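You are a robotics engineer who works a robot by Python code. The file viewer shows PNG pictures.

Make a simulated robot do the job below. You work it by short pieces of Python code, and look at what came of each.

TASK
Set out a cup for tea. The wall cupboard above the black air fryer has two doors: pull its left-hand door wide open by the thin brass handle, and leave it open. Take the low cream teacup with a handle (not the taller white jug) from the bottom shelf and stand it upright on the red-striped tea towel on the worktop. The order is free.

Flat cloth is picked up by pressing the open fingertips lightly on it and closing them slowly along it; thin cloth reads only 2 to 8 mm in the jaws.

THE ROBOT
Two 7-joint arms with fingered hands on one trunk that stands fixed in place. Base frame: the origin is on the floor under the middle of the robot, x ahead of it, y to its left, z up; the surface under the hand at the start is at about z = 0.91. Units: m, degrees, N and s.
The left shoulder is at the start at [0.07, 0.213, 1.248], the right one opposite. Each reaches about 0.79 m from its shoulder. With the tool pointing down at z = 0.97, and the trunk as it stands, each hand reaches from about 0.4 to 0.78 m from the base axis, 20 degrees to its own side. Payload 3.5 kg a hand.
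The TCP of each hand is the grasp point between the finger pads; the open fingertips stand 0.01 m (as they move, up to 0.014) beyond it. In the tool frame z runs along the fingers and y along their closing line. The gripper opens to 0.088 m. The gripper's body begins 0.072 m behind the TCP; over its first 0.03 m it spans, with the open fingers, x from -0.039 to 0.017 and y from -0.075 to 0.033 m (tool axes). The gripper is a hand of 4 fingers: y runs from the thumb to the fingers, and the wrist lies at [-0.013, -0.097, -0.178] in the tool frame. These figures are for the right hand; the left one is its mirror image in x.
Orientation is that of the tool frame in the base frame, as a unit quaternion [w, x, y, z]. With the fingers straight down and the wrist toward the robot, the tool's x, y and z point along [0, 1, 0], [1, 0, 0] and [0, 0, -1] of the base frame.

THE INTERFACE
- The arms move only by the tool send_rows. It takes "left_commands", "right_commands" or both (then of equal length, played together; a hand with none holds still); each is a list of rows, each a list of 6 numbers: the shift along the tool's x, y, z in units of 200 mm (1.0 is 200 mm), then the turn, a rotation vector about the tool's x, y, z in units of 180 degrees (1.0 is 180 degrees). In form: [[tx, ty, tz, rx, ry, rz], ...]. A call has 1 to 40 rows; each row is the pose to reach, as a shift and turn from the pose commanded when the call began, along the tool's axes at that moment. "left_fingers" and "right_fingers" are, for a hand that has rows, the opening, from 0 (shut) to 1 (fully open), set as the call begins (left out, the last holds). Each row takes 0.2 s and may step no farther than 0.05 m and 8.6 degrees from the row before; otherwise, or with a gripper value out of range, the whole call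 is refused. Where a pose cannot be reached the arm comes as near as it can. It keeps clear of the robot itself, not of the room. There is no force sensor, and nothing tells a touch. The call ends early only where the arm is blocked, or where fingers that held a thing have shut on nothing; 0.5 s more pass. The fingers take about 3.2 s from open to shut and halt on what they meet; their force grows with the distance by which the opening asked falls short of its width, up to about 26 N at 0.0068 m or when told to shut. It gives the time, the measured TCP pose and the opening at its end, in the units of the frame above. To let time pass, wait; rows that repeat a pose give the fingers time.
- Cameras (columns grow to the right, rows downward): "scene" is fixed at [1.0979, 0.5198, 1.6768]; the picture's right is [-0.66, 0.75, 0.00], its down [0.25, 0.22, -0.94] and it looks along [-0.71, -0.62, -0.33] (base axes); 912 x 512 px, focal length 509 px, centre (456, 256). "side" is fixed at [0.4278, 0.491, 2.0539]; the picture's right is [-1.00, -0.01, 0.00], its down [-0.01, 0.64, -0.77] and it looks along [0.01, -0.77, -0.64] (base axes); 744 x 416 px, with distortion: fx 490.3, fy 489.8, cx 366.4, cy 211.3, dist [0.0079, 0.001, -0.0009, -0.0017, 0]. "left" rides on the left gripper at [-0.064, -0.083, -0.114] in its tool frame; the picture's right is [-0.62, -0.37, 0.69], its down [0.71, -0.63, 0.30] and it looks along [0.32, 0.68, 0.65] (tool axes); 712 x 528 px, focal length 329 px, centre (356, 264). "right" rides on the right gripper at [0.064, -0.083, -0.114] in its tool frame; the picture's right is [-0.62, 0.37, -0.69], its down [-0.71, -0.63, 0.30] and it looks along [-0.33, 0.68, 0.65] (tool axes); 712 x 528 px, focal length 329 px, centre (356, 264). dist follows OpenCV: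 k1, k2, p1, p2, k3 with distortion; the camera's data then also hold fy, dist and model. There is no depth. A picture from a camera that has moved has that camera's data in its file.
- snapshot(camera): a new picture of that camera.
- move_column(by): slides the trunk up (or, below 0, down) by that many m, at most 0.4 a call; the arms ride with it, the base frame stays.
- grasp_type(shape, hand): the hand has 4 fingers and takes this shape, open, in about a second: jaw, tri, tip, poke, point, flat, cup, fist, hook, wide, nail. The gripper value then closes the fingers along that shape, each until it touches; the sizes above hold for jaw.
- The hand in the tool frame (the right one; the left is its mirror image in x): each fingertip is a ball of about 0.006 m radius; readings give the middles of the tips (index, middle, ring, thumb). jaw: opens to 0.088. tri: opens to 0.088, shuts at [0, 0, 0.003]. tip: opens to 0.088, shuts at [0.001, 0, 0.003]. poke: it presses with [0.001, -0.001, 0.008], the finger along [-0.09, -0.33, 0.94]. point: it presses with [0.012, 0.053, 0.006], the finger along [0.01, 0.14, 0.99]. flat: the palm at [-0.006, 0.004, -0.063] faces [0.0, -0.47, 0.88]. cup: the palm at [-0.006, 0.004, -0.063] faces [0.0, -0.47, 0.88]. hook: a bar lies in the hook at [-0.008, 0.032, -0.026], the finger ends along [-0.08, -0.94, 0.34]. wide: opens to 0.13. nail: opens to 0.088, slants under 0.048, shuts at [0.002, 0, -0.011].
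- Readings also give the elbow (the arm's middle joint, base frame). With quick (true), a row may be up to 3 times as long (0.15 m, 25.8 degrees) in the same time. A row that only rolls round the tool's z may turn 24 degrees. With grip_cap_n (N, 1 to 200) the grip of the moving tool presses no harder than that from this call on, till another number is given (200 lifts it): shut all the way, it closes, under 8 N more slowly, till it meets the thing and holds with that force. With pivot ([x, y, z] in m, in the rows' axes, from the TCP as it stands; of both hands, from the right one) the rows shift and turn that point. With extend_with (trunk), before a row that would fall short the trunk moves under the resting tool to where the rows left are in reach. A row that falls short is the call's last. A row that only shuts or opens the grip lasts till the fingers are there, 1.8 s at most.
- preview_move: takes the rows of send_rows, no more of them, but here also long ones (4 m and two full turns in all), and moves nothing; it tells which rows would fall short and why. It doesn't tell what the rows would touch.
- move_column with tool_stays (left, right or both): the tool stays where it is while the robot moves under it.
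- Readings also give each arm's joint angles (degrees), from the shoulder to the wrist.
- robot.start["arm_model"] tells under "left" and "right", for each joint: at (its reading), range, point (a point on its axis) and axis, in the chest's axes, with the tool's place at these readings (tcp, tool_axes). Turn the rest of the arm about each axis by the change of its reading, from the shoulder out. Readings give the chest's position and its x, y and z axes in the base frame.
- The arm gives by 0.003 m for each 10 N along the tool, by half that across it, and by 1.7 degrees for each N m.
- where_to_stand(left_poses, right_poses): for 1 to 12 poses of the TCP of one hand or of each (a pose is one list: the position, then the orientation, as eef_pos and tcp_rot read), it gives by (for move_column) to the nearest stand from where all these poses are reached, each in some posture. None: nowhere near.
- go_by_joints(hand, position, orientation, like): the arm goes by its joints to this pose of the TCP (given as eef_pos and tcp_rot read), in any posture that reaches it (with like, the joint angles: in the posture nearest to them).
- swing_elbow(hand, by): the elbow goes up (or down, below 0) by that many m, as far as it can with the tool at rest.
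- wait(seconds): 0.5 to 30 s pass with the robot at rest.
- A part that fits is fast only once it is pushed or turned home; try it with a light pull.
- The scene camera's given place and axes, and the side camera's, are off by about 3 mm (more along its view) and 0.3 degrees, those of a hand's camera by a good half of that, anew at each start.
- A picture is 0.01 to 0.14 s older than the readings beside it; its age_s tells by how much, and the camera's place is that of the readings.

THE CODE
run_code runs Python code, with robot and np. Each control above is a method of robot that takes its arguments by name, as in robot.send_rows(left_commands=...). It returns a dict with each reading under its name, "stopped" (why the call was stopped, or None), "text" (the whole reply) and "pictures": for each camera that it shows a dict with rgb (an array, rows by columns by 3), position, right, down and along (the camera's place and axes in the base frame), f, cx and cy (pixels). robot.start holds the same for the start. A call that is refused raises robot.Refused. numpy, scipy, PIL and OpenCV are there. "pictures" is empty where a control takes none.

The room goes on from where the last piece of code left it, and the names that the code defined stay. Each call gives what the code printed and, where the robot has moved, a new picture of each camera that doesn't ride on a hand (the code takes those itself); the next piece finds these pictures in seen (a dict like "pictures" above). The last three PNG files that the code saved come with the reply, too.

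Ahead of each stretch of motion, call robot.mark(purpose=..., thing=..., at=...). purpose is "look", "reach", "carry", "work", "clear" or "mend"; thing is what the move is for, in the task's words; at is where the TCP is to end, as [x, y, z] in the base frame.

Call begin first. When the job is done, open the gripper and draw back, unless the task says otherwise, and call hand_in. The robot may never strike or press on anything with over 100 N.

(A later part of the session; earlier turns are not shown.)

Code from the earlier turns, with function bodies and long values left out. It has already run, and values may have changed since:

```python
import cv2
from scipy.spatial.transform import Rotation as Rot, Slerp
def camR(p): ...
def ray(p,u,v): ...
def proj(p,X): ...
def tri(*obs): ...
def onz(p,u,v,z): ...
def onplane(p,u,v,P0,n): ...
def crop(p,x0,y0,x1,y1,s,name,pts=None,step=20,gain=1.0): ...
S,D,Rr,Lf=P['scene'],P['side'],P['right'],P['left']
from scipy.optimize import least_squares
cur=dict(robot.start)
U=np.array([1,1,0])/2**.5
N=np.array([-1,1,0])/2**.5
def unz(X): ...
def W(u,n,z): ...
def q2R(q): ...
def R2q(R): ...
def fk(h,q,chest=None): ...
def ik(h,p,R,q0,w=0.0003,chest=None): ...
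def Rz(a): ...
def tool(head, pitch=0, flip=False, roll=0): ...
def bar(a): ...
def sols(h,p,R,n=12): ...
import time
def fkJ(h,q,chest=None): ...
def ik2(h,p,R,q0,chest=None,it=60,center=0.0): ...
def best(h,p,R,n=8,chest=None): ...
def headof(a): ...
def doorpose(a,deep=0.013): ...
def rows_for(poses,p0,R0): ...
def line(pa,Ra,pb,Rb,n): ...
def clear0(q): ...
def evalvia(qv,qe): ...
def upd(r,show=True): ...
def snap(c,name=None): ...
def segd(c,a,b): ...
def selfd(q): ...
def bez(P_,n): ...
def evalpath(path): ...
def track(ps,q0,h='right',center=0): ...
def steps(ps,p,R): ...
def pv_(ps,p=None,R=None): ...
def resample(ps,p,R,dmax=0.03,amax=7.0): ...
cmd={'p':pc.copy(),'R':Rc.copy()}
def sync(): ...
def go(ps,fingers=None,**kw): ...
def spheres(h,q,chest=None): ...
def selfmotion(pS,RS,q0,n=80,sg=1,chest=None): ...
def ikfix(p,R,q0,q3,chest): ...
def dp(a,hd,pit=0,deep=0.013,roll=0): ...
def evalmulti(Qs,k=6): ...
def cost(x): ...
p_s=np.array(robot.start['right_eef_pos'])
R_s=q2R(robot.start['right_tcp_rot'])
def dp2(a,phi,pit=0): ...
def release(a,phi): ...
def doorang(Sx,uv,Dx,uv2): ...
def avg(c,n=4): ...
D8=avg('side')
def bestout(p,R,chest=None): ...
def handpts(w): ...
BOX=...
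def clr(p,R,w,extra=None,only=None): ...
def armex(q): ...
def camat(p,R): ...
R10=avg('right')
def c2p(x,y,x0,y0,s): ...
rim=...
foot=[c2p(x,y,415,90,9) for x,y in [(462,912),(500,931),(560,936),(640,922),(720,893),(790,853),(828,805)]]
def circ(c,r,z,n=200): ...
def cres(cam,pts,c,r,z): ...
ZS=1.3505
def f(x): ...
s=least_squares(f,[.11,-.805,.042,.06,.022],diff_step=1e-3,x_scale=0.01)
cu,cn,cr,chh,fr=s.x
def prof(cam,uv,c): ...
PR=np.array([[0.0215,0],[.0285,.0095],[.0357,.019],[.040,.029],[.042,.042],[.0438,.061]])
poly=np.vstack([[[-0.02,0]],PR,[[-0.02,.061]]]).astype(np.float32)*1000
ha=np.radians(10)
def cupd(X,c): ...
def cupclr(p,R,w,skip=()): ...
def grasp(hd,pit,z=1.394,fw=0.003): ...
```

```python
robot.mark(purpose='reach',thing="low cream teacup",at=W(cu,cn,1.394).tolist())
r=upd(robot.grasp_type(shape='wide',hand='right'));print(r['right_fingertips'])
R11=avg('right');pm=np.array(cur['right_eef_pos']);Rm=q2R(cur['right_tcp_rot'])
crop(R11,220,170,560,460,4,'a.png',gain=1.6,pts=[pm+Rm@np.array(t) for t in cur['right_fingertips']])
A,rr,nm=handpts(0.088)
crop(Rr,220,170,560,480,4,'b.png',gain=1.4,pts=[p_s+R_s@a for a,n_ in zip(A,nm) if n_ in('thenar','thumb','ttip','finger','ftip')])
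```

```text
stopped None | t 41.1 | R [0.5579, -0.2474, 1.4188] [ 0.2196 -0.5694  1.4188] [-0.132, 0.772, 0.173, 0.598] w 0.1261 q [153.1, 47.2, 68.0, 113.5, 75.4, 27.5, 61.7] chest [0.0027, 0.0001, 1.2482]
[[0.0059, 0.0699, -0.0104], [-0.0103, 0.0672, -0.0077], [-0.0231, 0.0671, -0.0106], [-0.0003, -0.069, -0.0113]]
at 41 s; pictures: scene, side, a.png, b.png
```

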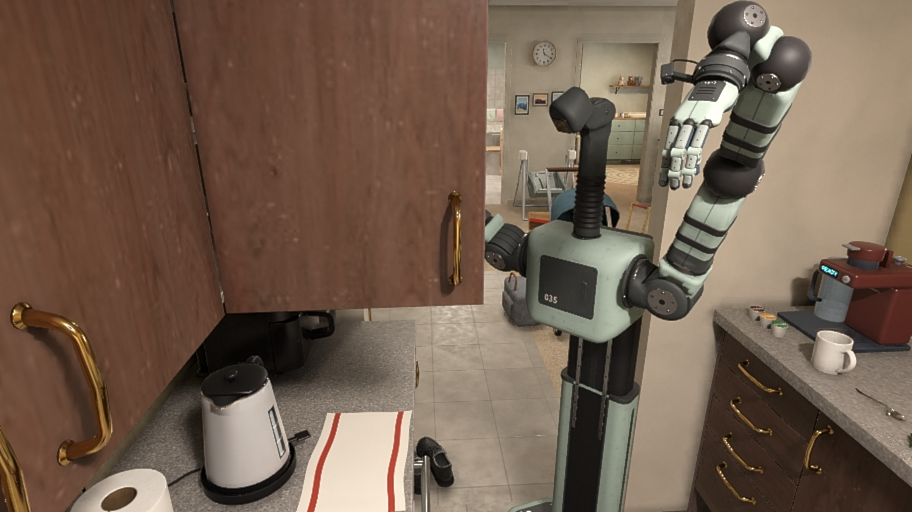

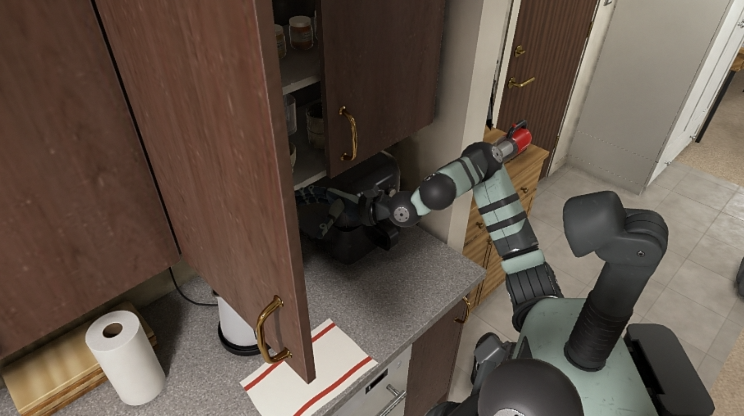

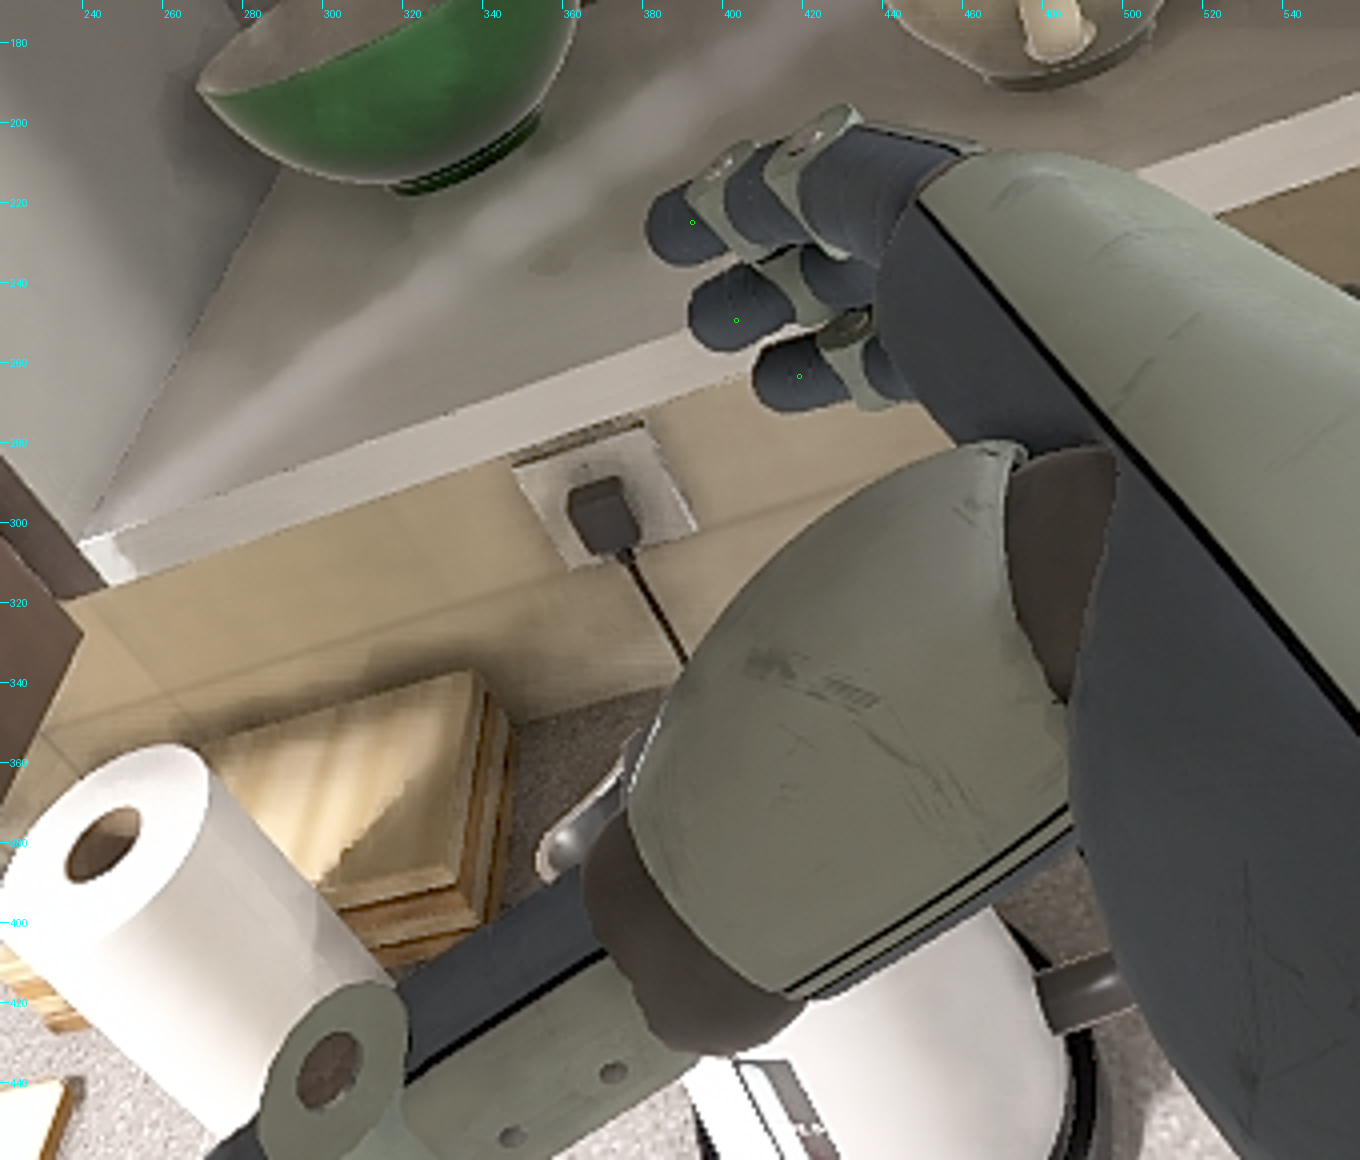

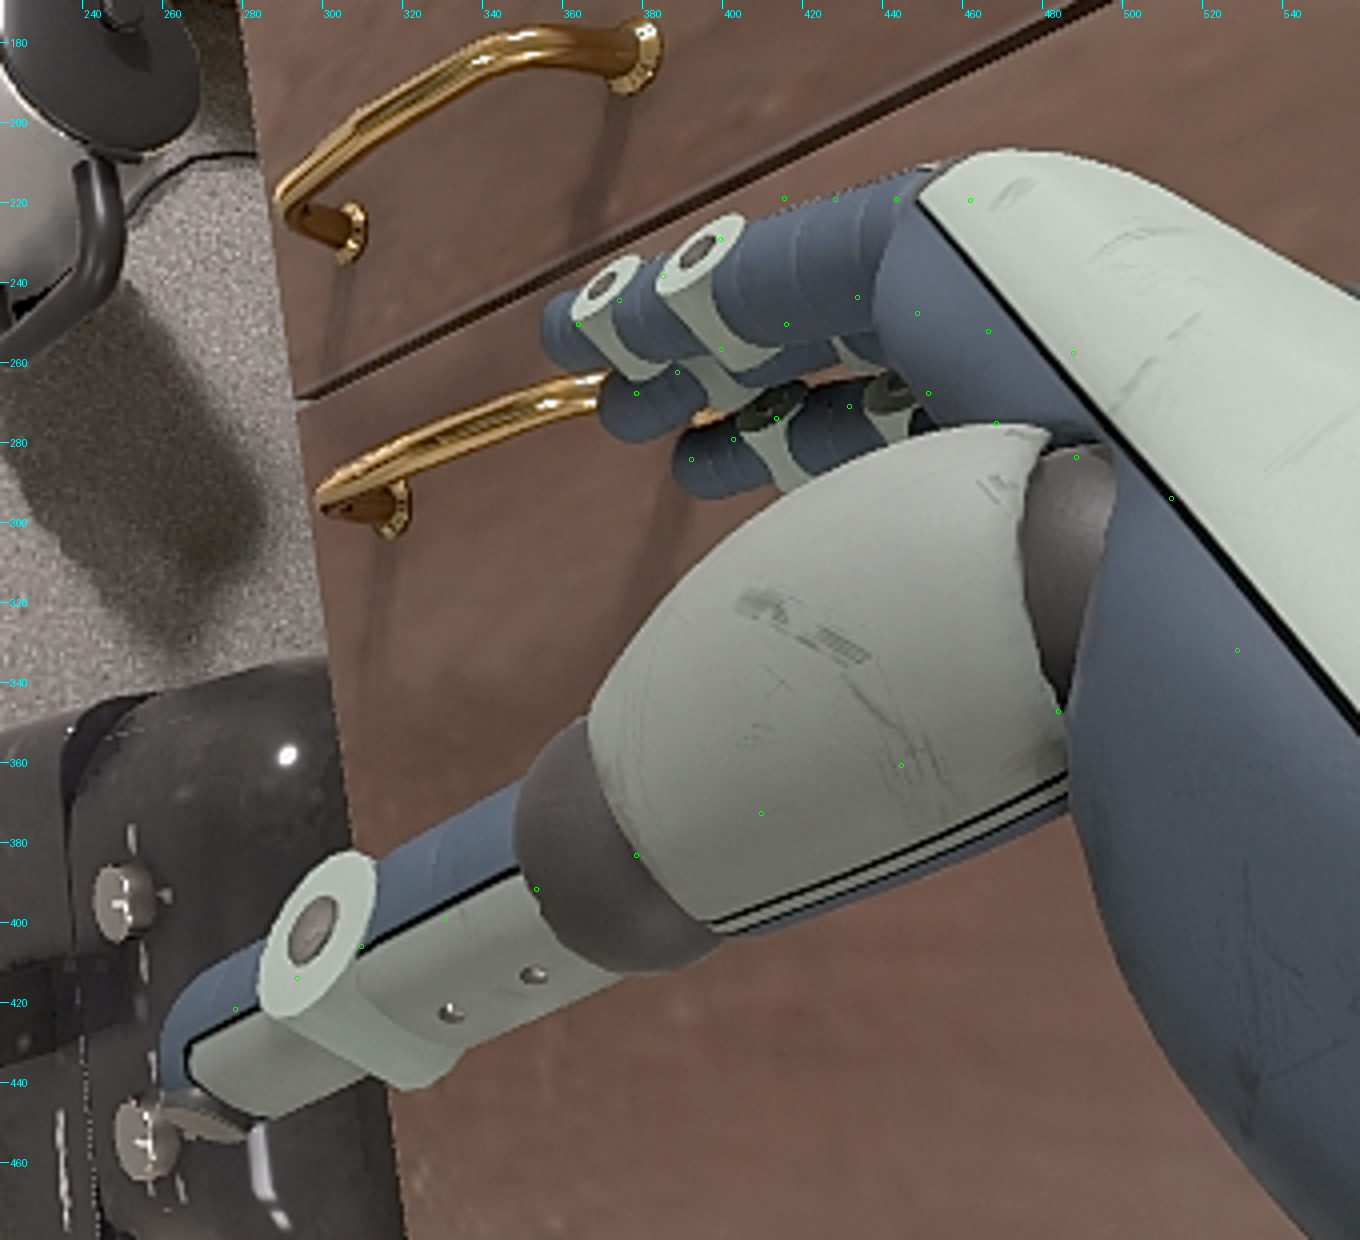

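```python
cam0=camat(np.zeros(3),np.eye(3))
def jp(uv,x): return onplane(cam0,*uv,[x,0,0],np.array([1.,0,0]))[1:].round(4)
for nm,pip,dip,ip,mcp in [('shut',(377,261),(341,288),(334,332),(380,350)),('.021',(385,244),(353,267),(322,357),(378,378)),('.047',(394,232),(362,252),(310,381),(378,388)),('jaw',(394,232),(370,241),(297.5,402),(380,381)),('wide',(422,204),(401,210),(301.5,437),(397,400))]:
    print(nm,'PIP',jp(pip,0.016),'DIP',jp(dip,0.0135),'IP',jp(ip,0.008),'MCP',jp(mcp,0.001))
print('ring caps jaw',jp((442,267),-0.019),jp((412,270),-0.017),'wide',jp((431,251),-0.017))
Dn=avg('side');crop(Dn,290,175,400,250,10,'a.png',gain=2.4,step=10,pts=[pm+Rm@np.array(t) for t in cur['right_fingertips']])
crop(S,320,60,400,135,12,'b.png',gain=1.4,step=10)
```

```text
shut PIP [ 0.0142 -0.0314] DIP [ 0.0083 -0.01  ] IP [-0.0136 -0.0137] MCP [-0.0208 -0.0361]
.021 PIP [ 0.0267 -0.0307] DIP [ 0.0234 -0.0096] IP [-0.0259 -0.0147] MCP [-0.0324 -0.0403]
.047 PIP [ 0.0348 -0.0328] DIP [ 0.0353 -0.0097] IP [-0.0363 -0.0153] MCP [-0.0361 -0.0419]
jaw PIP [ 0.0348 -0.0328] DIP [ 0.044  -0.0112] IP [-0.0443 -0.0145] MCP [-0.0336 -0.0416]
wide PIP [ 0.0511 -0.0437] DIP [ 0.0647 -0.0245] IP [-0.0557 -0.0262] MCP [-0.0405 -0.0509]
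ring caps jaw [ 0.0487 -0.0335] [ 0.0529 -0.0143] wide [ 0.0655 -0.0238]
at 41 s; pictures: a.png, b.png
```

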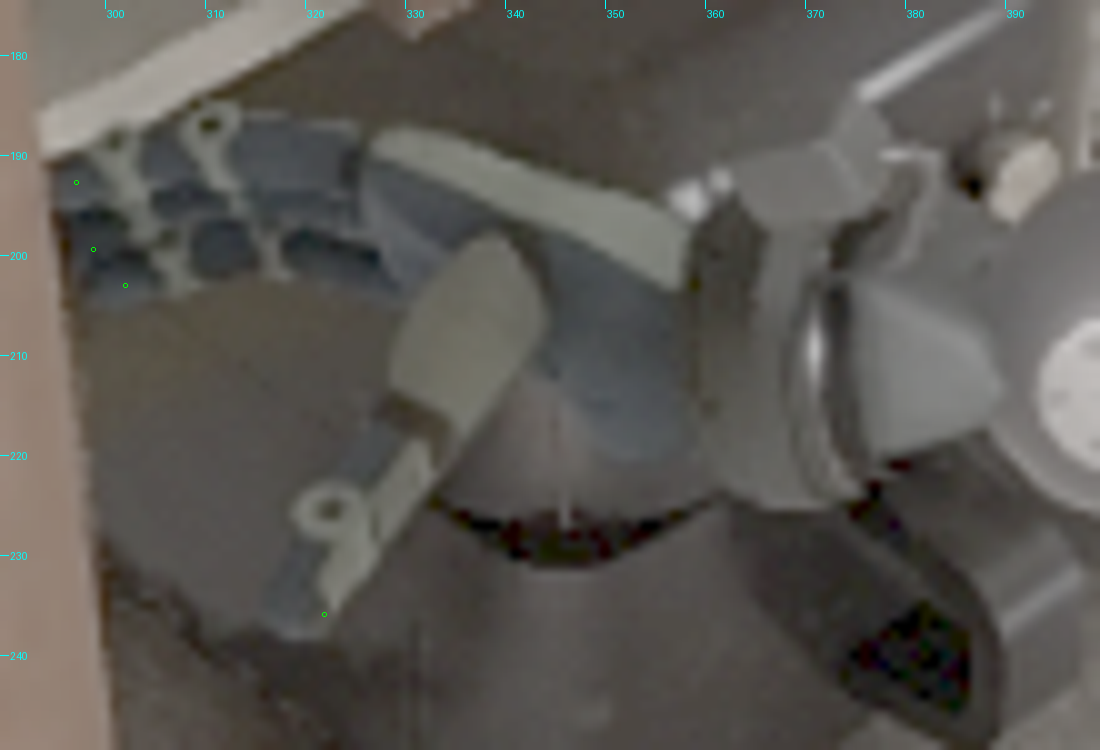

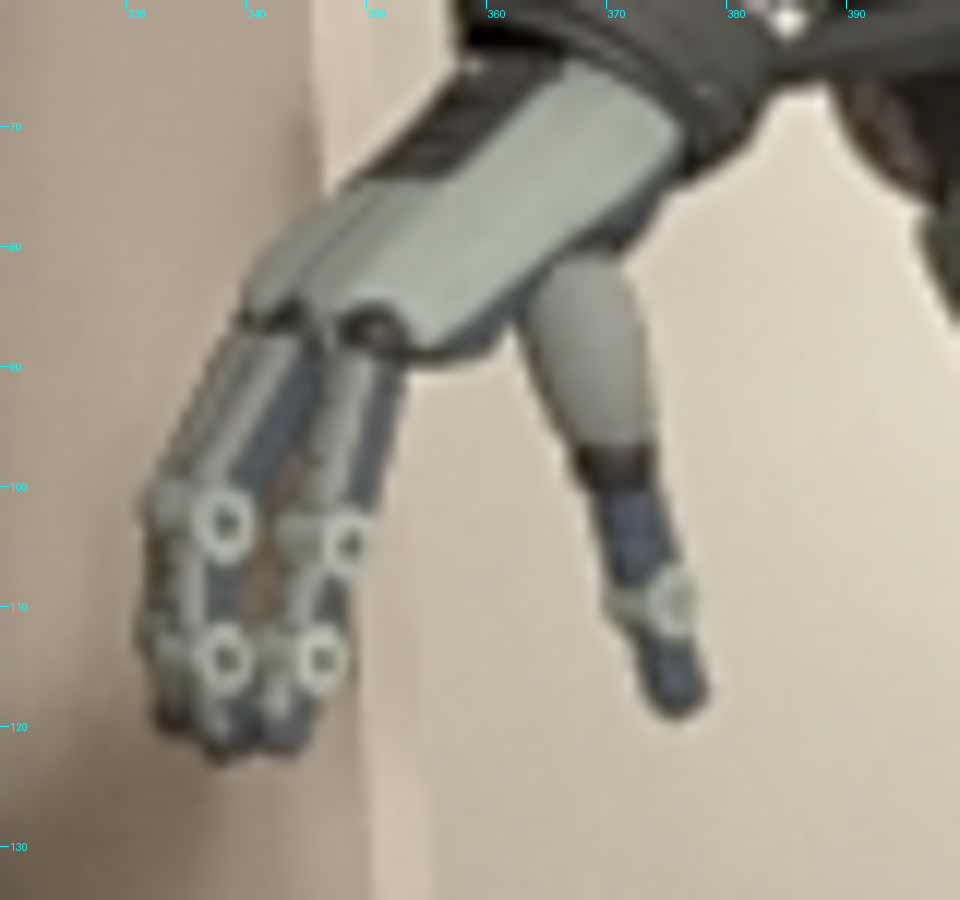

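```python
from scipy.optimize import linprog
WS=[0.047,0.088,0.126]
def chains(hyp):
    C={}
    C['thumb']=[[[.003,-.022,-.085],[.001,-.035,-.042],[0,-.0363,-.0153],[0,-.031,.002]],[[.003,-.022,-.085],[.001,-.035,-.042],[0,-.0445,-.0148],[0,-.05,.001]],[[.003,-.022,-.085],[.001,-.0415,-.051],[0,-.058,-.026],[0,-.069,-.011]]]
    C['index']=[[[.011,.022,-.069],[.008,.0348,-.0328],[.006,.0353,-.0097],[.005,.03,.002]],[[.011,.022,-.069],[.008,.0348,-.0328],[.006,.044,-.011],[.005,.049,.001]],[[.011,.022,-.069],[.008,.051,-.0437],[.006,.0647,-.0245],[.006,.07,-.0104]]]
    C['mid']=[[[-.009,.025,-.069],[-.009,.037,-.031],[-.009,.036,-.009],[-.009,.0294,.003]],[[-.009,.025,-.069],[-.009,.048,-.033],[-.009,.053,-.011],[-.009,.05,.003]],[[-.009,.025,-.069],[-.009,.055,-.041],[-.01,.066,-.021],[-.01,.0672,-.0077]]]
    C['ring']=[[[-.03,.022,-.07],[-.027,.036,-.033],[-.025,.036,-.012],[-.0235,.0307,.0005]],[[-.03,.022,-.07],[-.027,.0487,-.035],[-.025,.0529,-.0143],[-.0235,.05,0]],[[-.03,.022,-.07],[-.027,.054,-.043],[-.025,.0655,-.0238],[-.023,.067,-.0106]]]
    C={k:np.array(v) for k,v in C.items()}
    if hyp==2:
        for k in C: C[k][1]=(C[k][0]*.48+C[k][2]*.52)+np.array([[0,0,0],[0,0,.001],[0,0,.002],[0,0,.003]])
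    return C
RAD={'thumb':[.014,.0095,.0075,.0068],'index':[.009,.0075,.0068,.006],'mid':[.009,.0075,.0068,.006],'ring':[.009,.0075,.0068,.006]}
CH={1:chains(1),2:chains(2)}
tt=np.r_[np.linspace(0,1,5)[:-1],np.linspace(1,2,8)[:-1],np.linspace(2,3,8)]
def fpts(k,w,hyp):
    c=CH[hyp][k];i=0 if w<WS[1] else 1;s=(w-WS[i])/(WS[i+1]-WS[i]);J=c[i]*(1-s)+c[i+1]*s
    return np.stack([np.interp(tt,range(4),J[:,j]) for j in range(3)],1),np.interp(tt,range(4),RAD[k])
PP=np.vstack([PR,[[0,.061]]])
def sdf(X):
    d=X-[cu,cn,ZS];r=np.hypot(d[:,0],d[:,1]);Q=np.c_[r,d[:,2]]
    a=PP[:-1][None];b=(PP[1:]-PP[:-1])[None];t=np.clip(((Q[:,None]-a)*b).sum(-1)/(b*b).sum(-1),0,1);cp=a+t[...,None]*b
    D_=np.linalg.norm(Q[:,None]-cp,axis=-1);i=D_.argmin(1);cp=cp[np.arange(len(Q)),i];dist=D_.min(1)
    ins=(r<np.interp(d[:,2],PR[:,1],PR[:,0]))&(d[:,2]<.061);dist=np.where(ins,-dist,dist)
    e=d[:,:2]/r[:,None];return dist,np.c_[e*cp[:,:1],cp[:,1]]
def contacts(p,R,hyp):
    out={}
    for k in RAD:
        a,b=0.05,0.126
        for _ in range(9):
            w=(a+b)/2;A,r=fpts(k,w,hyp);X=unz(p+A@R.T);d,cp=sdf(X)
            if (d-r).min()<0:a=w
            else:b=w
        i=(d-r).argmin();nrm=cp[i]-(X[i]-[cu,cn,ZS]);out[k]=(w,cp[i],nrm/np.linalg.norm(nrm),tt[i])
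    return out
def needmu(ct,F=12,Wt=2.0):
    ks=[k for k in ct if ct[k][0]>0.055]
    def feas(mu):
        cols=[];own=[]
        for k in ks:
            _,c,n_,_=ct[k];t1=np.cross(n_,[0,0,1.]);t1/=np.linalg.norm(t1);t2=np.cross(n_,t1)
            for a in np.arange(8)*np.pi/4:
                f=n_+mu*(np.cos(a)*t1+np.sin(a)*t2);cols.append(np.r_[f,np.cross(c-[0.0005,.003,.027],f)*30]);own.append(k)
        G=np.array(cols).T;own=np.array(own)
        Aeq=np.vstack([G,own=='thumb']);beq=np.r_[0,0,Wt,0,0,0,F]
        Aub=np.array([-1.0*(own==k) for k in ks]);return linprog(np.zeros(len(own)),A_eq=Aeq,b_eq=beq,A_ub=Aub,b_ub=-np.ones(len(ks))*F*.25,method='highs').status==0
    a,b=0,1.6
    for _ in range(6):
        m=(a+b)/2
        if feas(m):b=m
        else:a=m
    return b
def Rx(a): return Rot.from_euler('x',a,degrees=True).as_matrix()
def grasp(hd,pit,z=1.394,fw=0.003,dl=0,lat=0):
    return W(cu,cn,z)+Rz(hd)@[fw,lat,0],tool(hd,pit)@Rx(-dl)
res=[];t0=time.time()
for pit in (-30,-40,-50):
  for dl in (0,10):
    for z in (1.385,1.392,1.399):
      for fw in (-0.002,0.004,0.010,0.016):
        lat=0
        for _ in range(2):
            ct=contacts(*grasp(-25,pit,z,fw,dl,lat),2);lat+=(ct['thumb'][0]-np.mean([ct[k][0] for k in('index','mid')]))/4
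        p,R=grasp(-25,pit,z,fw,dl,lat);c1=contacts(p,R,1);c2=contacts(p,R,2)
        res.append((needmu(c1),needmu(c2),pit,dl,z,fw,round(float(lat),4),[round(c2[k][0],3) for k in RAD],[round(float(c2[k][3]),1) for k in RAD],cupclr(p,R,.088)[1]))
res.sort(key=lambda x:x[0]+x[1])
for x in res[:45]:print(np.round(x[:2],2),x[2:])
print(time.time()-t0)
```

```text
[0.33 0.4 ] (-50, 0, 1.392, 0.01, 0.0019, [0.104, 0.099, 0.098, 0.082], [1.7, 1.7, 1.1, 3.0], (0.013, 'thenar'))
[0.43 0.33] (-40, 0, 1.399, 0.004, 0.0019, [0.092, 0.092, 0.09, 0.082], [1.9, 2.1, 3.0, 3.0], (0.0105, 'thenar'))
[0.52 0.25] (-30, 10, 1.399, -0.002, 0.0003, [0.086, 0.088, 0.084, 0.073], [2.4, 2.6, 3.0, 3.0], (0.0047, 'thenar'))
[0.5  0.33] (-30, 10, 1.392, -0.002, -0.0, [0.085, 0.089, 0.082, 0.069], [2.4, 1.7, 3.0, 3.0], (-0.0006, 'thenar'))
[0.45 0.4 ] (-30, 0, 1.399, 0.004, 0.0019, [0.093, 0.092, 0.089, 0.083], [1.7, 1.9, 3.0, 3.0], (0.0043, 'thenar'))
[0.43 0.43] (-40, 0, 1.392, 0.004, 0.0022, [0.099, 0.099, 0.088, 0.079], [1.6, 1.6, 3.0, 3.0], (0.0055, 'thenar'))
[0.5  0.35] (-50, 10, 1.399, 0.004, 0.0011, [0.092, 0.091, 0.09, 0.08], [1.7, 2.9, 1.9, 3.0], (0.0176, 'thenar'))
[0.48 0.4 ] (-40, 0, 1.399, -0.002, 0.0011, [0.088, 0.089, 0.087, 0.076], [1.9, 2.3, 3.0, 3.0], (0.0085, 'thenar'))
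[0.45 0.43] (-40, 10, 1.399, 0.004, 0.001, [0.092, 0.092, 0.089, 0.079], [1.7, 2.7, 1.6, 3.0], (0.0131, 'thenar'))
[0.4  0.48] (-50, 0, 1.392, 0.004, 0.0021, [0.099, 0.098, 0.089, 0.079], [1.7, 1.7, 1.1, 3.0], (0.011, 'thenar'))
[0.5  0.38] (-50, 10, 1.399, 0.01, 0.0011, [0.094, 0.091, 0.095, 0.084], [1.7, 2.7, 1.9, 3.0], (0.02, 'thenar'))
[0.55 0.33] (-50, 0, 1.399, -0.002, 0.0013, [0.089, 0.09, 0.087, 0.074], [2.1, 2.3, 3.0, 3.0], (0.0145, 'thenar'))
[0.58 0.3 ] (-50, 0, 1.399, 0.004, 0.0017, [0.091, 0.091, 0.089, 0.081], [2.0, 2.3, 3.0, 3.0], (0.0162, 'thenar'))
[0.5 0.4] (-30, 0, 1.392, 0.01, -0.0004, [0.12, 0.097, 0.081, 0.074], [1.3, 1.3, 3.0, 3.0], (-0.0011, 'thenar'))
[0.5 0.4] (-30, 0, 1.399, -0.002, 0.0007, [0.088, 0.087, 0.086, 0.077], [1.9, 2.4, 3.0, 3.0], (0.0019, 'thenar'))
[0.45 0.45] (-30, 10, 1.392, 0.004, 0.0001, [0.091, 0.096, 0.085, 0.075], [1.4, 1.7, 3.0, 3.0], (0.0014, 'thenar'))
[0.5 0.4] (-30, 10, 1.399, 0.004, 0.0008, [0.091, 0.092, 0.088, 0.08], [1.6, 2.6, 3.0, 3.0], (0.0051, 'palm'))
[0.45 0.45] (-40, 0, 1.385, 0.004, 0.0003, [0.113, 0.101, 0.081, 0.067], [1.3, 1.1, 3.0, 3.0], (-0.0003, 'thenar'))
[0.48 0.45] (-50, 0, 1.385, 0.01, 0.0012, [0.122, 0.107, 0.11, 0.074], [1.4, 1.4, 0.8, 3.0], (0.0085, 'thenar'))
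[0.52 0.4 ] (-50, 10, 1.399, -0.002, 0.0007, [0.089, 0.09, 0.085, 0.072], [1.7, 2.9, 3.0, 3.0], (0.015, 'thenar'))
[0.48 0.48] (-30, 10, 1.385, 0.004, -0.0003, [0.09, 0.102, 0.081, 0.066], [1.4, 1.1, 3.0, 3.0], (-0.0044, 'thenar'))
[0.55 0.4 ] (-40, 0, 1.392, 0.01, 0.0016, [0.109, 0.101, 0.099, 0.08], [1.6, 1.6, 0.8, 3.0], (0.0075, 'thenar'))
[0.52 0.43] (-40, 10, 1.399, 0.01, 0.001, [0.096, 0.092, 0.097, 0.084], [1.6, 2.6, 1.6, 3.0], (0.0118, 'palm'))
[0.48 0.5 ] (-50, 0, 1.392, -0.002, 0.0019, [0.093, 0.095, 0.086, 0.073], [1.7, 1.7, 3.0, 3.0], (0.0089, 'thenar'))
[0.5  0.48] (-50, 10, 1.392, 0.01, 0.0009, [0.104, 0.097, 0.102, 0.081], [1.4, 2.1, 1.4, 3.0], (0.0164, 'thenar'))
[0.5 0.5] (-30, 0, 1.392, 0.004, 0.0012, [0.097, 0.096, 0.085, 0.075], [1.4, 1.4, 3.0, 3.0], (-0.0016, 'thenar'))
[0.52 0.48] (-30, 10, 1.399, 0.01, 0.0008, [0.099, 0.093, 0.094, 0.083], [1.4, 2.4, 1.3, 3.0], (0.0012, 'palm'))
[0.45 0.55] (-50, 0, 1.385, -0.002, 0.0016, [0.101, 0.101, 0.083, 0.065], [1.4, 1.4, 3.0, 3.0], (0.0037, 'thenar'))
[0.65 0.35] (-50, 0, 1.399, 0.016, 0.0014, [0.094, 0.087, 0.097, 0.085], [2.0, 2.1, 1.4, 3.0], (0.0198, 'thenar'))
[0.5  0.52] (-30, 0, 1.385, 0.01, -0.0023, [0.126, 0.103, 0.074, 0.062], [1.0, 0.8, 2.7, 3.0], (-0.0079, 'thenar'))
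[0.5  0.52] (-30, 0, 1.392, 0.016, 0.0023, [0.122, 0.109, 0.125, 0.081], [1.1, 1.3, 0.5, 2.6], (0.0013, 'palm'))
[0.55 0.48] (-40, 10, 1.399, -0.002, 0.0004, [0.088, 0.089, 0.085, 0.072], [1.7, 2.7, 3.0, 3.0], (0.0103, 'thenar'))
[0.52 0.5 ] (-50, 0, 1.385, 0.004, 0.0009, [0.115, 0.103, 0.093, 0.07], [1.4, 1.4, 0.8, 3.0], (0.0057, 'thenar'))
[0.52 0.5 ] (-50, 10, 1.392, -0.002, 0.0006, [0.091, 0.093, 0.084, 0.069], [1.4, 2.3, 3.0, 3.0], (0.0109, 'thenar'))
[0.52 0.52] (-30, 10, 1.392, 0.01, -0.0002, [0.106, 0.101, 0.095, 0.078], [1.1, 1.6, 0.8, 3.0], (-0.0019, 'palm'))
[0.7  0.35] (-50, 0, 1.399, 0.01, 0.0016, [0.093, 0.09, 0.094, 0.084], [2.0, 2.1, 1.4, 3.0], (0.0179, 'thenar'))
[0.6  0.45] (-50, 10, 1.392, 0.004, 0.0008, [0.099, 0.096, 0.093, 0.076], [1.4, 2.3, 1.4, 3.0], (0.0136, 'thenar'))
[0.43 0.63] (-50, 10, 1.385, 0.01, 0.0001, [0.119, 0.106, 0.106, 0.077], [1.1, 1.7, 1.0, 2.9], (0.0103, 'palm'))
[0.52 0.55] (-30, 0, 1.399, 0.016, 0.0015, [0.108, 0.094, 0.107, 0.084], [1.6, 1.7, 0.8, 3.0], (0.0061, 'palm'))
[0.52 0.55] (-40, 0, 1.392, -0.002, 0.0012, [0.091, 0.092, 0.085, 0.072], [1.6, 1.6, 3.0, 3.0], (0.0027, 'thenar'))
[0.68 0.4 ] (-40, 0, 1.399, 0.01, 0.0019, [0.096, 0.092, 0.094, 0.085], [1.9, 2.1, 1.3, 3.0], (0.0123, 'thenar'))
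[0.55 0.55] (-30, 0, 1.399, 0.01, 0.0019, [0.1, 0.094, 0.092, 0.084], [1.6, 1.9, 0.8, 3.0], (0.0061, 'thenar'))
[0.63 0.48] (-30, 10, 1.385, -0.002, -0.0005, [0.084, 0.089, 0.078, 0.061], [2.4, 1.3, 3.0, 3.0], (-0.0064, 'thenar'))
[0.58 0.52] (-40, 10, 1.385, -0.002, -0.0003, [0.086, 0.096, 0.079, 0.061], [1.6, 1.4, 3.0, 3.0], (0.0011, 'thenar'))
[0.58 0.55] (-30, 0, 1.385, 0.004, 0.0006, [0.097, 0.098, 0.081, 0.066], [1.3, 0.8, 2.9, 3.0], (-0.0083, 'thenar'))
2.4522488117218018
at 41 s; pictures: none, as the robot has not moved
```

```python
def handpts(w,hyp=2):
    L=[]
    for k in RAD:
        A,r=fpts(k,max(w,0.047),hyp)
        for a,b,t in zip(A,r,tt):L.append((a,b,k+('0' if t<1 else '1' if t<2 else '2')))
    for x in (-0.024,-0.011,0.002):
        for s in np.linspace(0,1,6):L.append((np.array([x,.015,-.073])*(1-s)+np.array([x,-.04,-.106])*s,.014+.004*s,'palm'))
    L+=[(np.array([-.013,-.056,-.124]),.036,'flange'),(np.array([-.013,-.075,-.15]),.035,'flange'),(np.array([-.013,-.097,-.178]),.04,'wrist'),(np.array([.068,-.091,-.122]),.024,'cam'),(np.array([.04,-.075,-.122]),.012,'cam')]
    return np.array([l[0] for l in L]),np.array([l[1] for l in L]),[l[2] for l in L]
PIT=-37
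for hd in (-10,-17,-24):
    pg,Rg=grasp(hd,PIT,1.398,0.001,0,0.001)
    pre=(pg+W(0.022,0.10,0.022),tool(hd+10,PIT))
    appr=line(*pre,pg+W(0.006,0.035,0.012),Rg,4)+line(pg+W(0.006,0.035,0.012),Rg,pg,Rg,3)
    first=line(cmd['p'],cmd['R'],*pre,8)
    out=[(pg+W(0,0,.012),Rg),(pg+W(0.012,0.04,.016),Rg),(pg+W(.035,.09,.016),tool(hd+10,PIT)),(pg+W(.06,.14,.012),tool(hd+22,PIT)),(W(.19,-.625,1.385),tool(18,PIT)),(W(.215,-.6,1.33),tool(24,PIT))]
    out+=line(*out[-1],W(.258,-.56,.969),tool(25,PIT),8)
    allp=first+appr+out
    tr=track(allp,cur['right_joint angles'])
    print(hd,pv_(allp,cmd['p'],cmd['R']))
    print('  grasp q',tr[len(first+appr)-1][0].round(0),'end q',tr[-1][0].round(0),'maxerr',round(max(t[1] for t in tr),4),'closed',cupclr(pg,Rg,.088)[1])
    print('  ',min(clr(p,R,.118,armex(t[0])) for (p,R),t in zip(first+appr,tr)),min(cupclr(p,R,.118)[0] for p,R in appr),min(cupclr(p,R,.118)[1] for p,R in appr),min(clr(p,R,.09,armex(t[0])) for (p,R),t in zip(out,tr[len(first+appr):])))
    print('  cup px at pre',proj(camat(*pre),[W(cu,cn,1.41),W(cu,cn+.07,1.39)]).round(0).tolist())
```

```text
-10 every row is in reach
  grasp q [135.  24.  45.  32.  73.   7.  25.] end q [101.  30.  45. 108.  55.  63.  71.] maxerr 0.0002 closed (0.0036, 'thumb1')
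   (0.0145, 'rdoor', 'ring0') (0.0005, 'mid2') (0.0065, 'thumb1') (0.0203, 'rdoor', 'palm')
  cup px at pre [[321.0, 224.0], [362.0, 308.0]]
-17 every row is in reach
  grasp q [127.  12.  19.  16.  72. -17.  33.] end q [104.  26.  40. 108.  54.  61.  76.] maxerr 0.0001 closed (0.007, 'thumb1')
   (0.0143, 'rdoor', 'ring1') (0.0057, 'index2') (0.0098, 'thumb1') (0.0207, 'shelf', 'cam')
  cup px at pre [[303.0, 228.0], [355.0, 308.0]]
-24 every row is in reach
  grasp q [124.   5. -16.  19.  60. -46.  57.] end q [106.  23.  37. 109.  54.  60.  80.] maxerr 0.0002 closed (0.0106, 'thumb1')
   (0.0155, 'rdoor', 'ring1') (0.0071, 'thumb1') (0.0132, 'thumb1') (0.0174, 'shelf', 'cam')
  cup px at pre [[286.0, 233.0], [347.0, 308.0]]
at 41 s; pictures: scene, side
```

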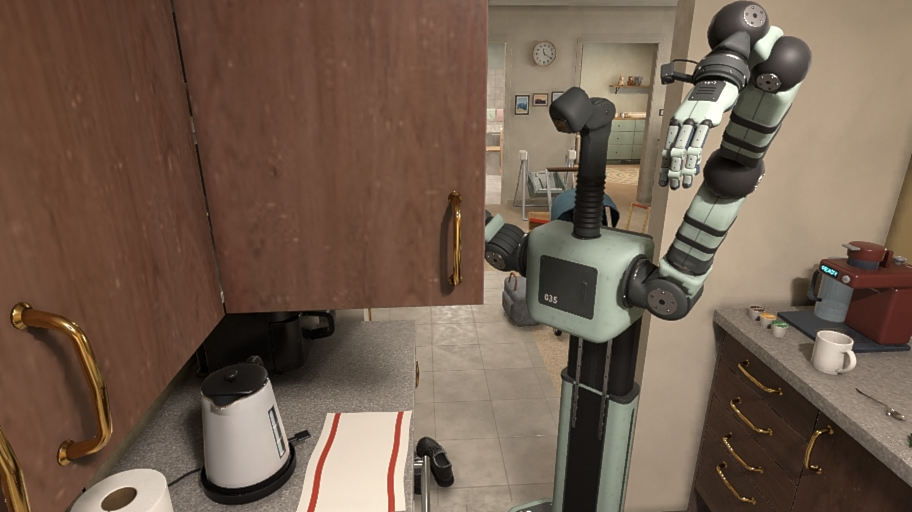

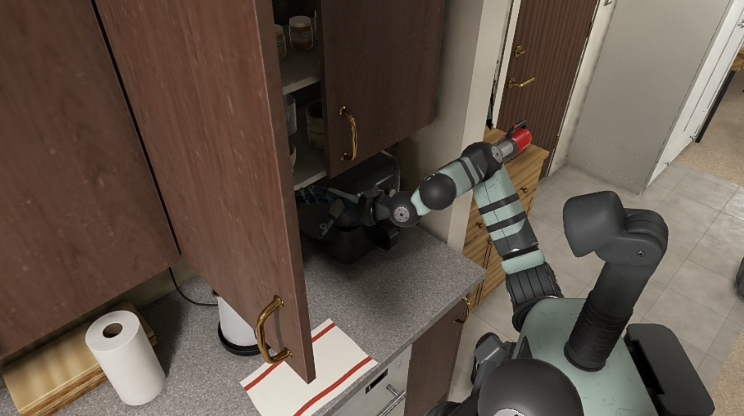

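```python
PIT=-35;HD=-15
pg,Rg=grasp(HD,PIT,1.398,0.001,0,0.001)
pre=(pg+W(0.024,0.105,0.028),tool(HD+10,PIT))
first=line(cmd['p'],cmd['R'],*pre,9)
tr=track(first,cur['right_joint angles']);print(min(clr(p,R,.122,armex(t[0])) for (p,R),t in zip(first,tr)),cupclr(*pre,.122))
t=pv_(first,cmd['p'],cmd['R']);print(t)
if t.startswith('every'):
    robot.mark(purpose='reach',thing="low cream teacup",at=pg.tolist())
    r=go(first,fingers=0.94);print(r['right_fingertips'])
    R12=avg('right');crop(R12,0,0,712,528,2,'b.png',gain=1.6,step=50,pts=np.vstack([circ((cu,cn),cr,ZS+chh,40),circ((cu,cn),fr,ZS,30)]))
    crop(R12,230,160,420,360,6,'a.png',gain=1.8,step=10)
```

```text
(0.0265, 'rdoor', 'ring1') ((0.0299, 'mid2'), (0.0341, 'mid2'))
every row is in reach
stopped None | t 43.4 | R [0.5922, -0.4043, 1.4248] [ 0.1329 -0.7046  1.4248] [0.019, 0.886, -0.037, 0.462] w 0.1216 q [158.5, 23.4, 33.0, 73.9, 75.4, 0.3, 50.6] chest [0.004, 0.0009, 1.2477]
err [-0.      0.0026 -0.0012] [ 0.02 -0.08  0.23]
[[0.0051, 0.0667, -0.0084], [-0.0093, 0.0673, -0.0078], [-0.0229, 0.0675, -0.0105], [0.0002, -0.0682, -0.0087]]
at 43 s; pictures: scene, side, b.png, a.png
```

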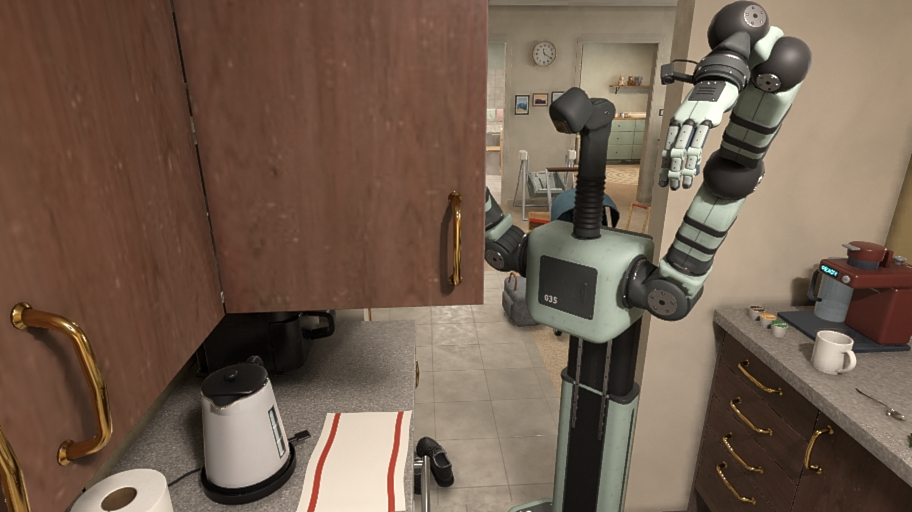

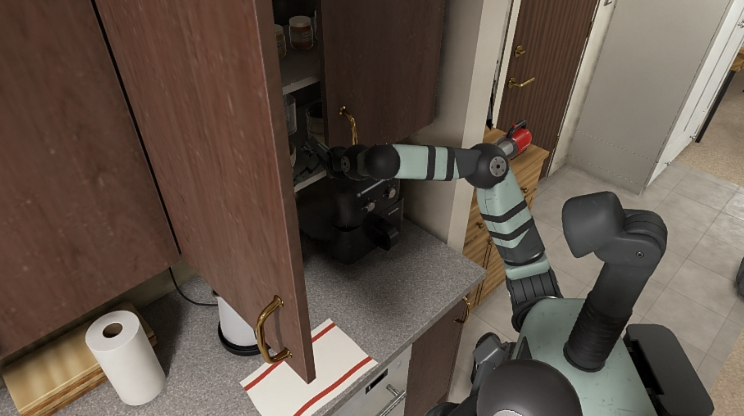

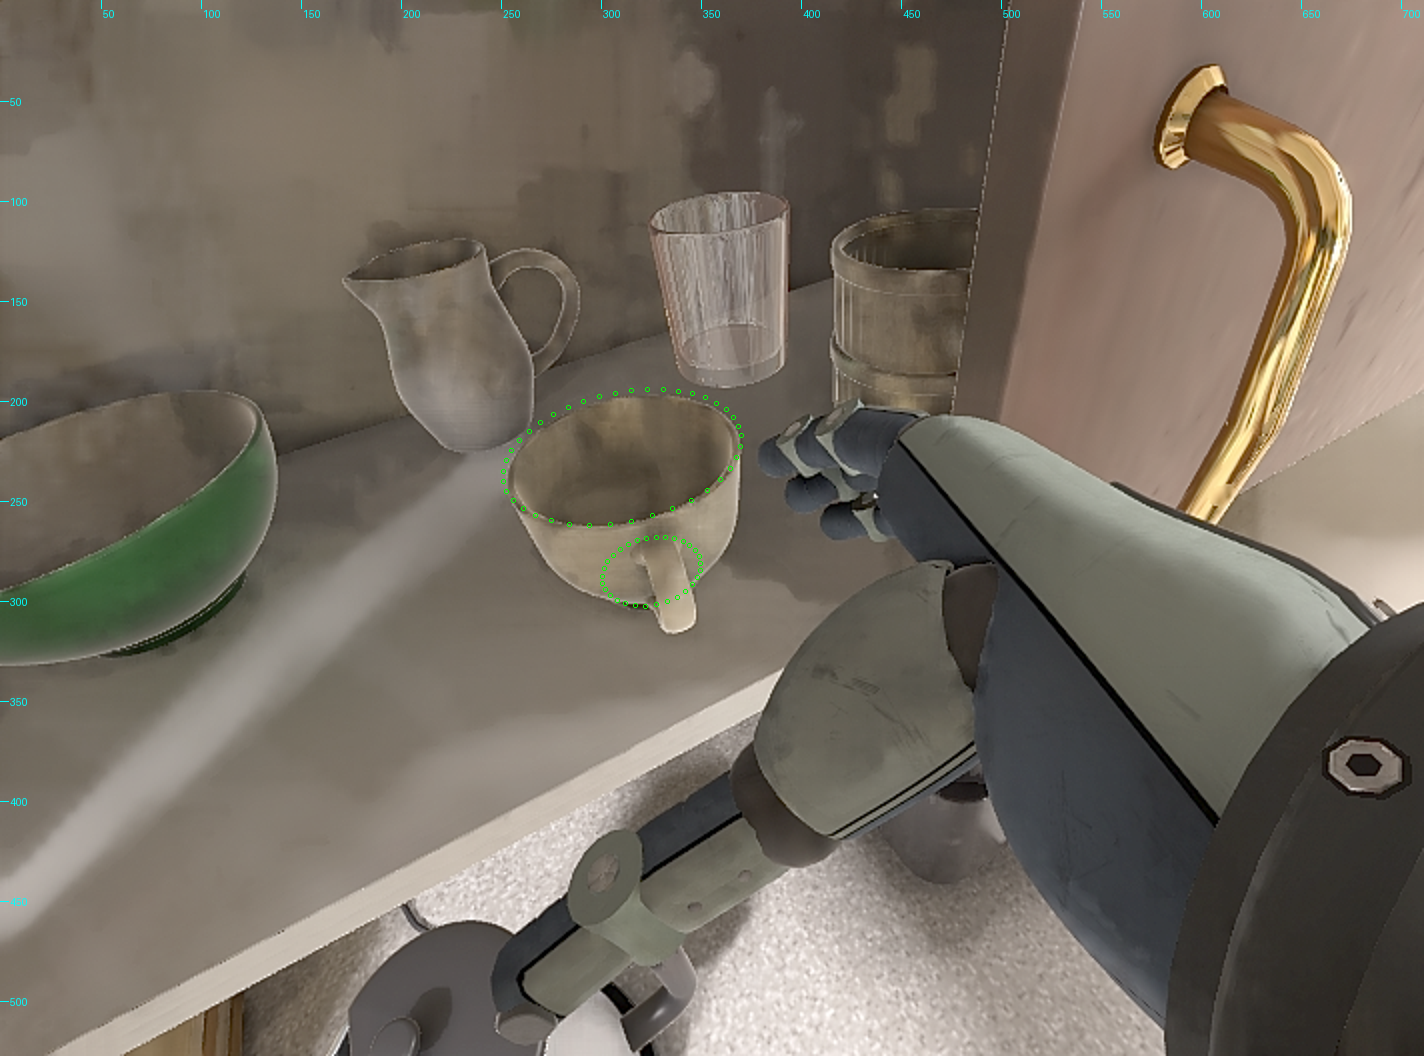

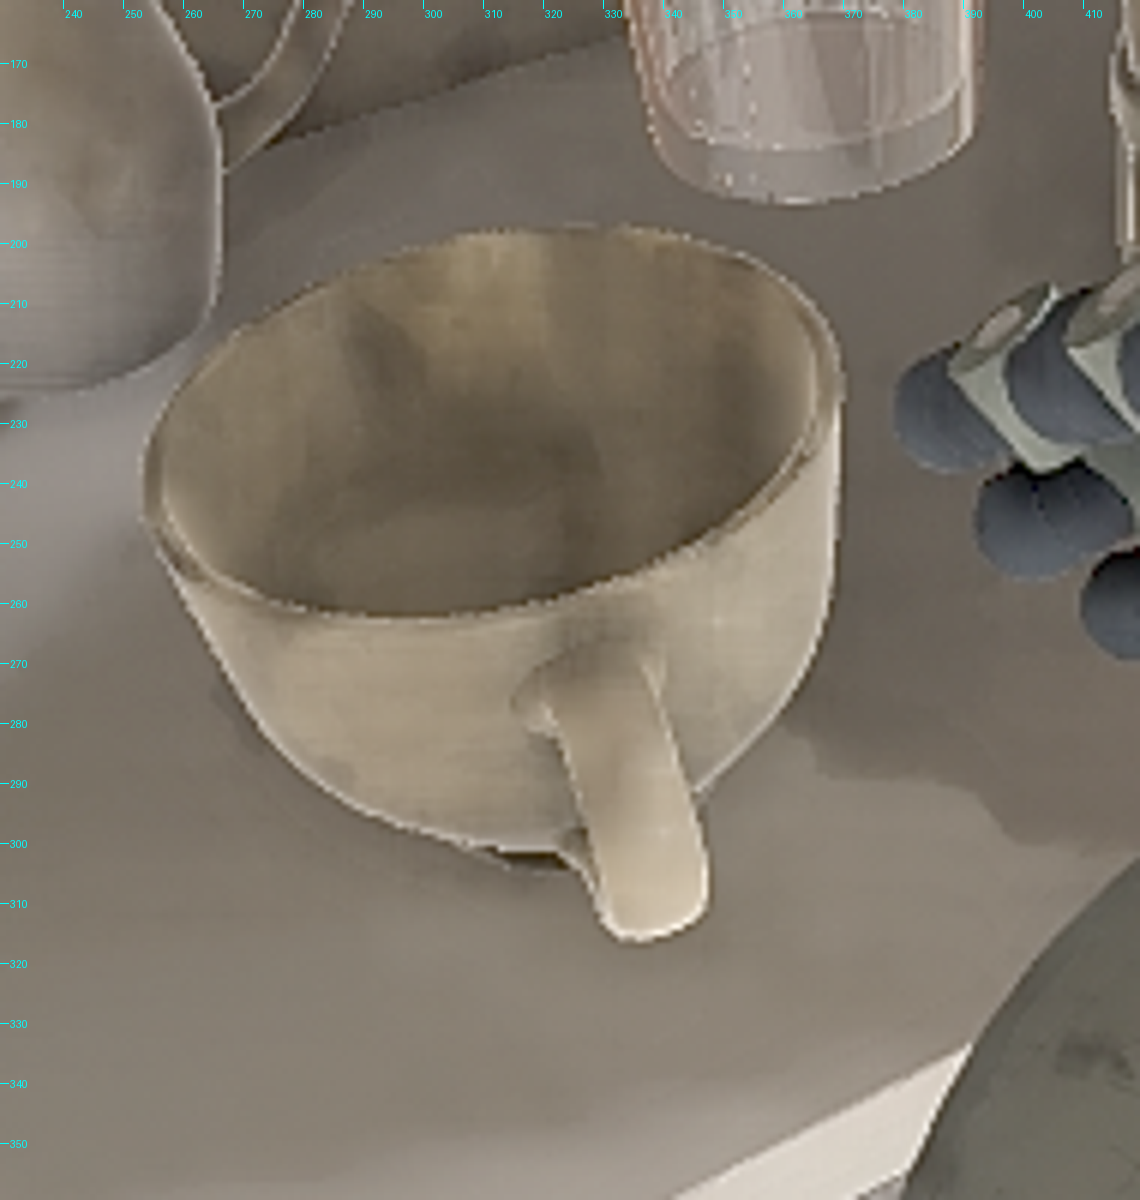

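```python
rim2=[c2p(x,y,230,160,6) for x,y in [(139,480),(155,415),(220,337),(320,277),(450,237),(580,225),(690,236),(780,272),(832,330),(843,390),(815,460),(740,525),(620,582),(500,615),(400,624),(290,616),(200,583),(152,535)]]
def f(x): return np.r_[cres(R10,rim,x[:2],x[2],x[3]),cres(R12,rim2,x[:2],x[2],x[3]),cres(R10,foot,x[:2],x[4],x[5])]
s=least_squares(f,[cu,cn,cr,ZS+chh,fr,ZS],diff_step=2e-4,x_scale=0.01);print(s.x,np.abs(s.fun).max())
cu,cn,cr,zr,fr,ZS=s.x;chh=zr-ZS
nh=np.cos(ha)*U-np.sin(ha)*N
for xy in [(590,670),(650,940)]:
    print([unz(onz(R12,*c2p(*xy,230,160,6),z)).round(4).tolist() for z in (1.385,1.395,1.405)])
print('rdoor edge',[unz(onplane(R12,*uv,W(0,n_,0),N)) for uv,n_ in (((497,210),-.7175),((540,0),-.7175),((476,205),-.7365))])
print('pot edge',unz(onz(R12,416,125,1.44)))
```

```text
[ 0.1067 -0.8065  0.0429  1.4139  0.021   1.3525] 1.0566998480782024
[[0.108, -0.7862, 1.385], [0.1113, -0.7748, 1.395], [0.1146, -0.7635, 1.405]]
[[0.1206, -0.7428, 1.385], [0.1231, -0.7342, 1.395], [0.1256, -0.7255, 1.405]]
rdoor edge [array([ 0.0237, -0.7175,  1.4377]), array([ 0.0217, -0.7175,  1.5303]), array([ 0.0201, -0.7365,  1.4309])]
pot edge [-0.0255 -0.8618  1.44  ]
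at 43 s; pictures: none, as the robot has not moved
```

```python
PR[:,0]*=cr/0.0438;PP=np.vstack([PR,[[0,.061]]]);poly=np.vstack([[[-0.02,0]],PR,[[-0.02,.061]]]).astype(np.float32)*1000;ha=np.radians(12)
cn-=0.001
pg,Rg=grasp(HD,PIT,1.399,0.002,0,0.001)
bst=None
for du in np.arange(-0.012,0.02,0.004):
  for dz in (0.008,0.014,0.02):
    pts=bez([cmd['p'],pg+W(du+0.012,0.06,dz+0.008),pg+W(du,0.03,dz),pg],12)[1:]
    Rs=[tool(HD+10*max(0,1-i/7),PIT) for i in range(1,13)]
    c1=min(clr(p,R,.122) for p,R in zip(pts,Rs));cc=[cupclr(p,R,.122) for p,R in zip(pts,Rs)];c2=min(c[0] for c in cc[:-1]);c3=min(c[1] for c in cc)
    sc=min(c1[0]-0.003,c2[0],c3[0])
    if bst is None or sc>bst[0]:bst=(sc,du,dz,c1,c2,c3,cc[-1],list(zip(pts,Rs)))
print(bst[:-1]);appr=bst[-1]
for h in (1,2):
    ct=contacts(pg,Rg,h);print(needmu(ct),{k:(round(v[0],3),v[1].round(3).tolist(),v[2].round(2).tolist()) for k,v in ct.items()})
t=pv_(appr,cmd['p'],cmd['R']);print(t)
if t.startswith('every') and bst[0]>0.004:
    robot.mark(purpose='reach',thing="low cream teacup",at=pg.tolist())
    r=go(appr)
    R13=avg('right');crop(R13,180,170,560,480,4,'a.png',gain=1.8,step=20,pts=np.vstack([circ((cu,cn),cr,ZS+chh,40)]))
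```

```text
(0.0064, np.float64(-0.004), 0.008, (0.0101, 'rdoor', 'ring1'), (0.0092, 'index2'), (0.0064, 'thumb1'), ((0.008, 'thumb1'), (0.0064, 'thumb1')))
0.42500000000000004 {'thumb': (0.102, [0.024, 0.036, 0.061], [-0.51, -0.77, -0.38]), 'index': (0.102, [-0.041, -0.012, 0.061], [0.84, 0.24, -0.49]), 'mid': (0.083, [-0.035, -0.02, 0.038], [0.86, 0.48, 0.15]), 'ring': (0.076, [-0.038, -0.01, 0.029], [0.92, 0.25, 0.31])}
0.42500000000000004 {'thumb': (0.092, [0.026, 0.034, 0.061], [-0.59, -0.79, -0.16]), 'index': (0.089, [-0.041, -0.014, 0.061], [0.93, 0.31, -0.19]), 'mid': (0.085, [-0.036, -0.018, 0.039], [0.89, 0.44, 0.15]), 'ring': (0.077, [-0.038, -0.009, 0.029], [0.96, 0.24, 0.15])}
every row is in reach
stopped None | t 46.2 | R [0.648, -0.495, 1.3989] [ 0.1082 -0.8082  1.3989] [0.059, 0.881, -0.114, 0.456] w 0.1216 q [139.8, 16.7, 19.6, 41.7, 67.1, -9.5, 44.7] chest [0.0043, 0.0005, 1.2472]
err [-0.0007  0.0001 -0.0001] [0.07 0.26 0.25]
at 46 s; pictures: scene, side, a.png
```

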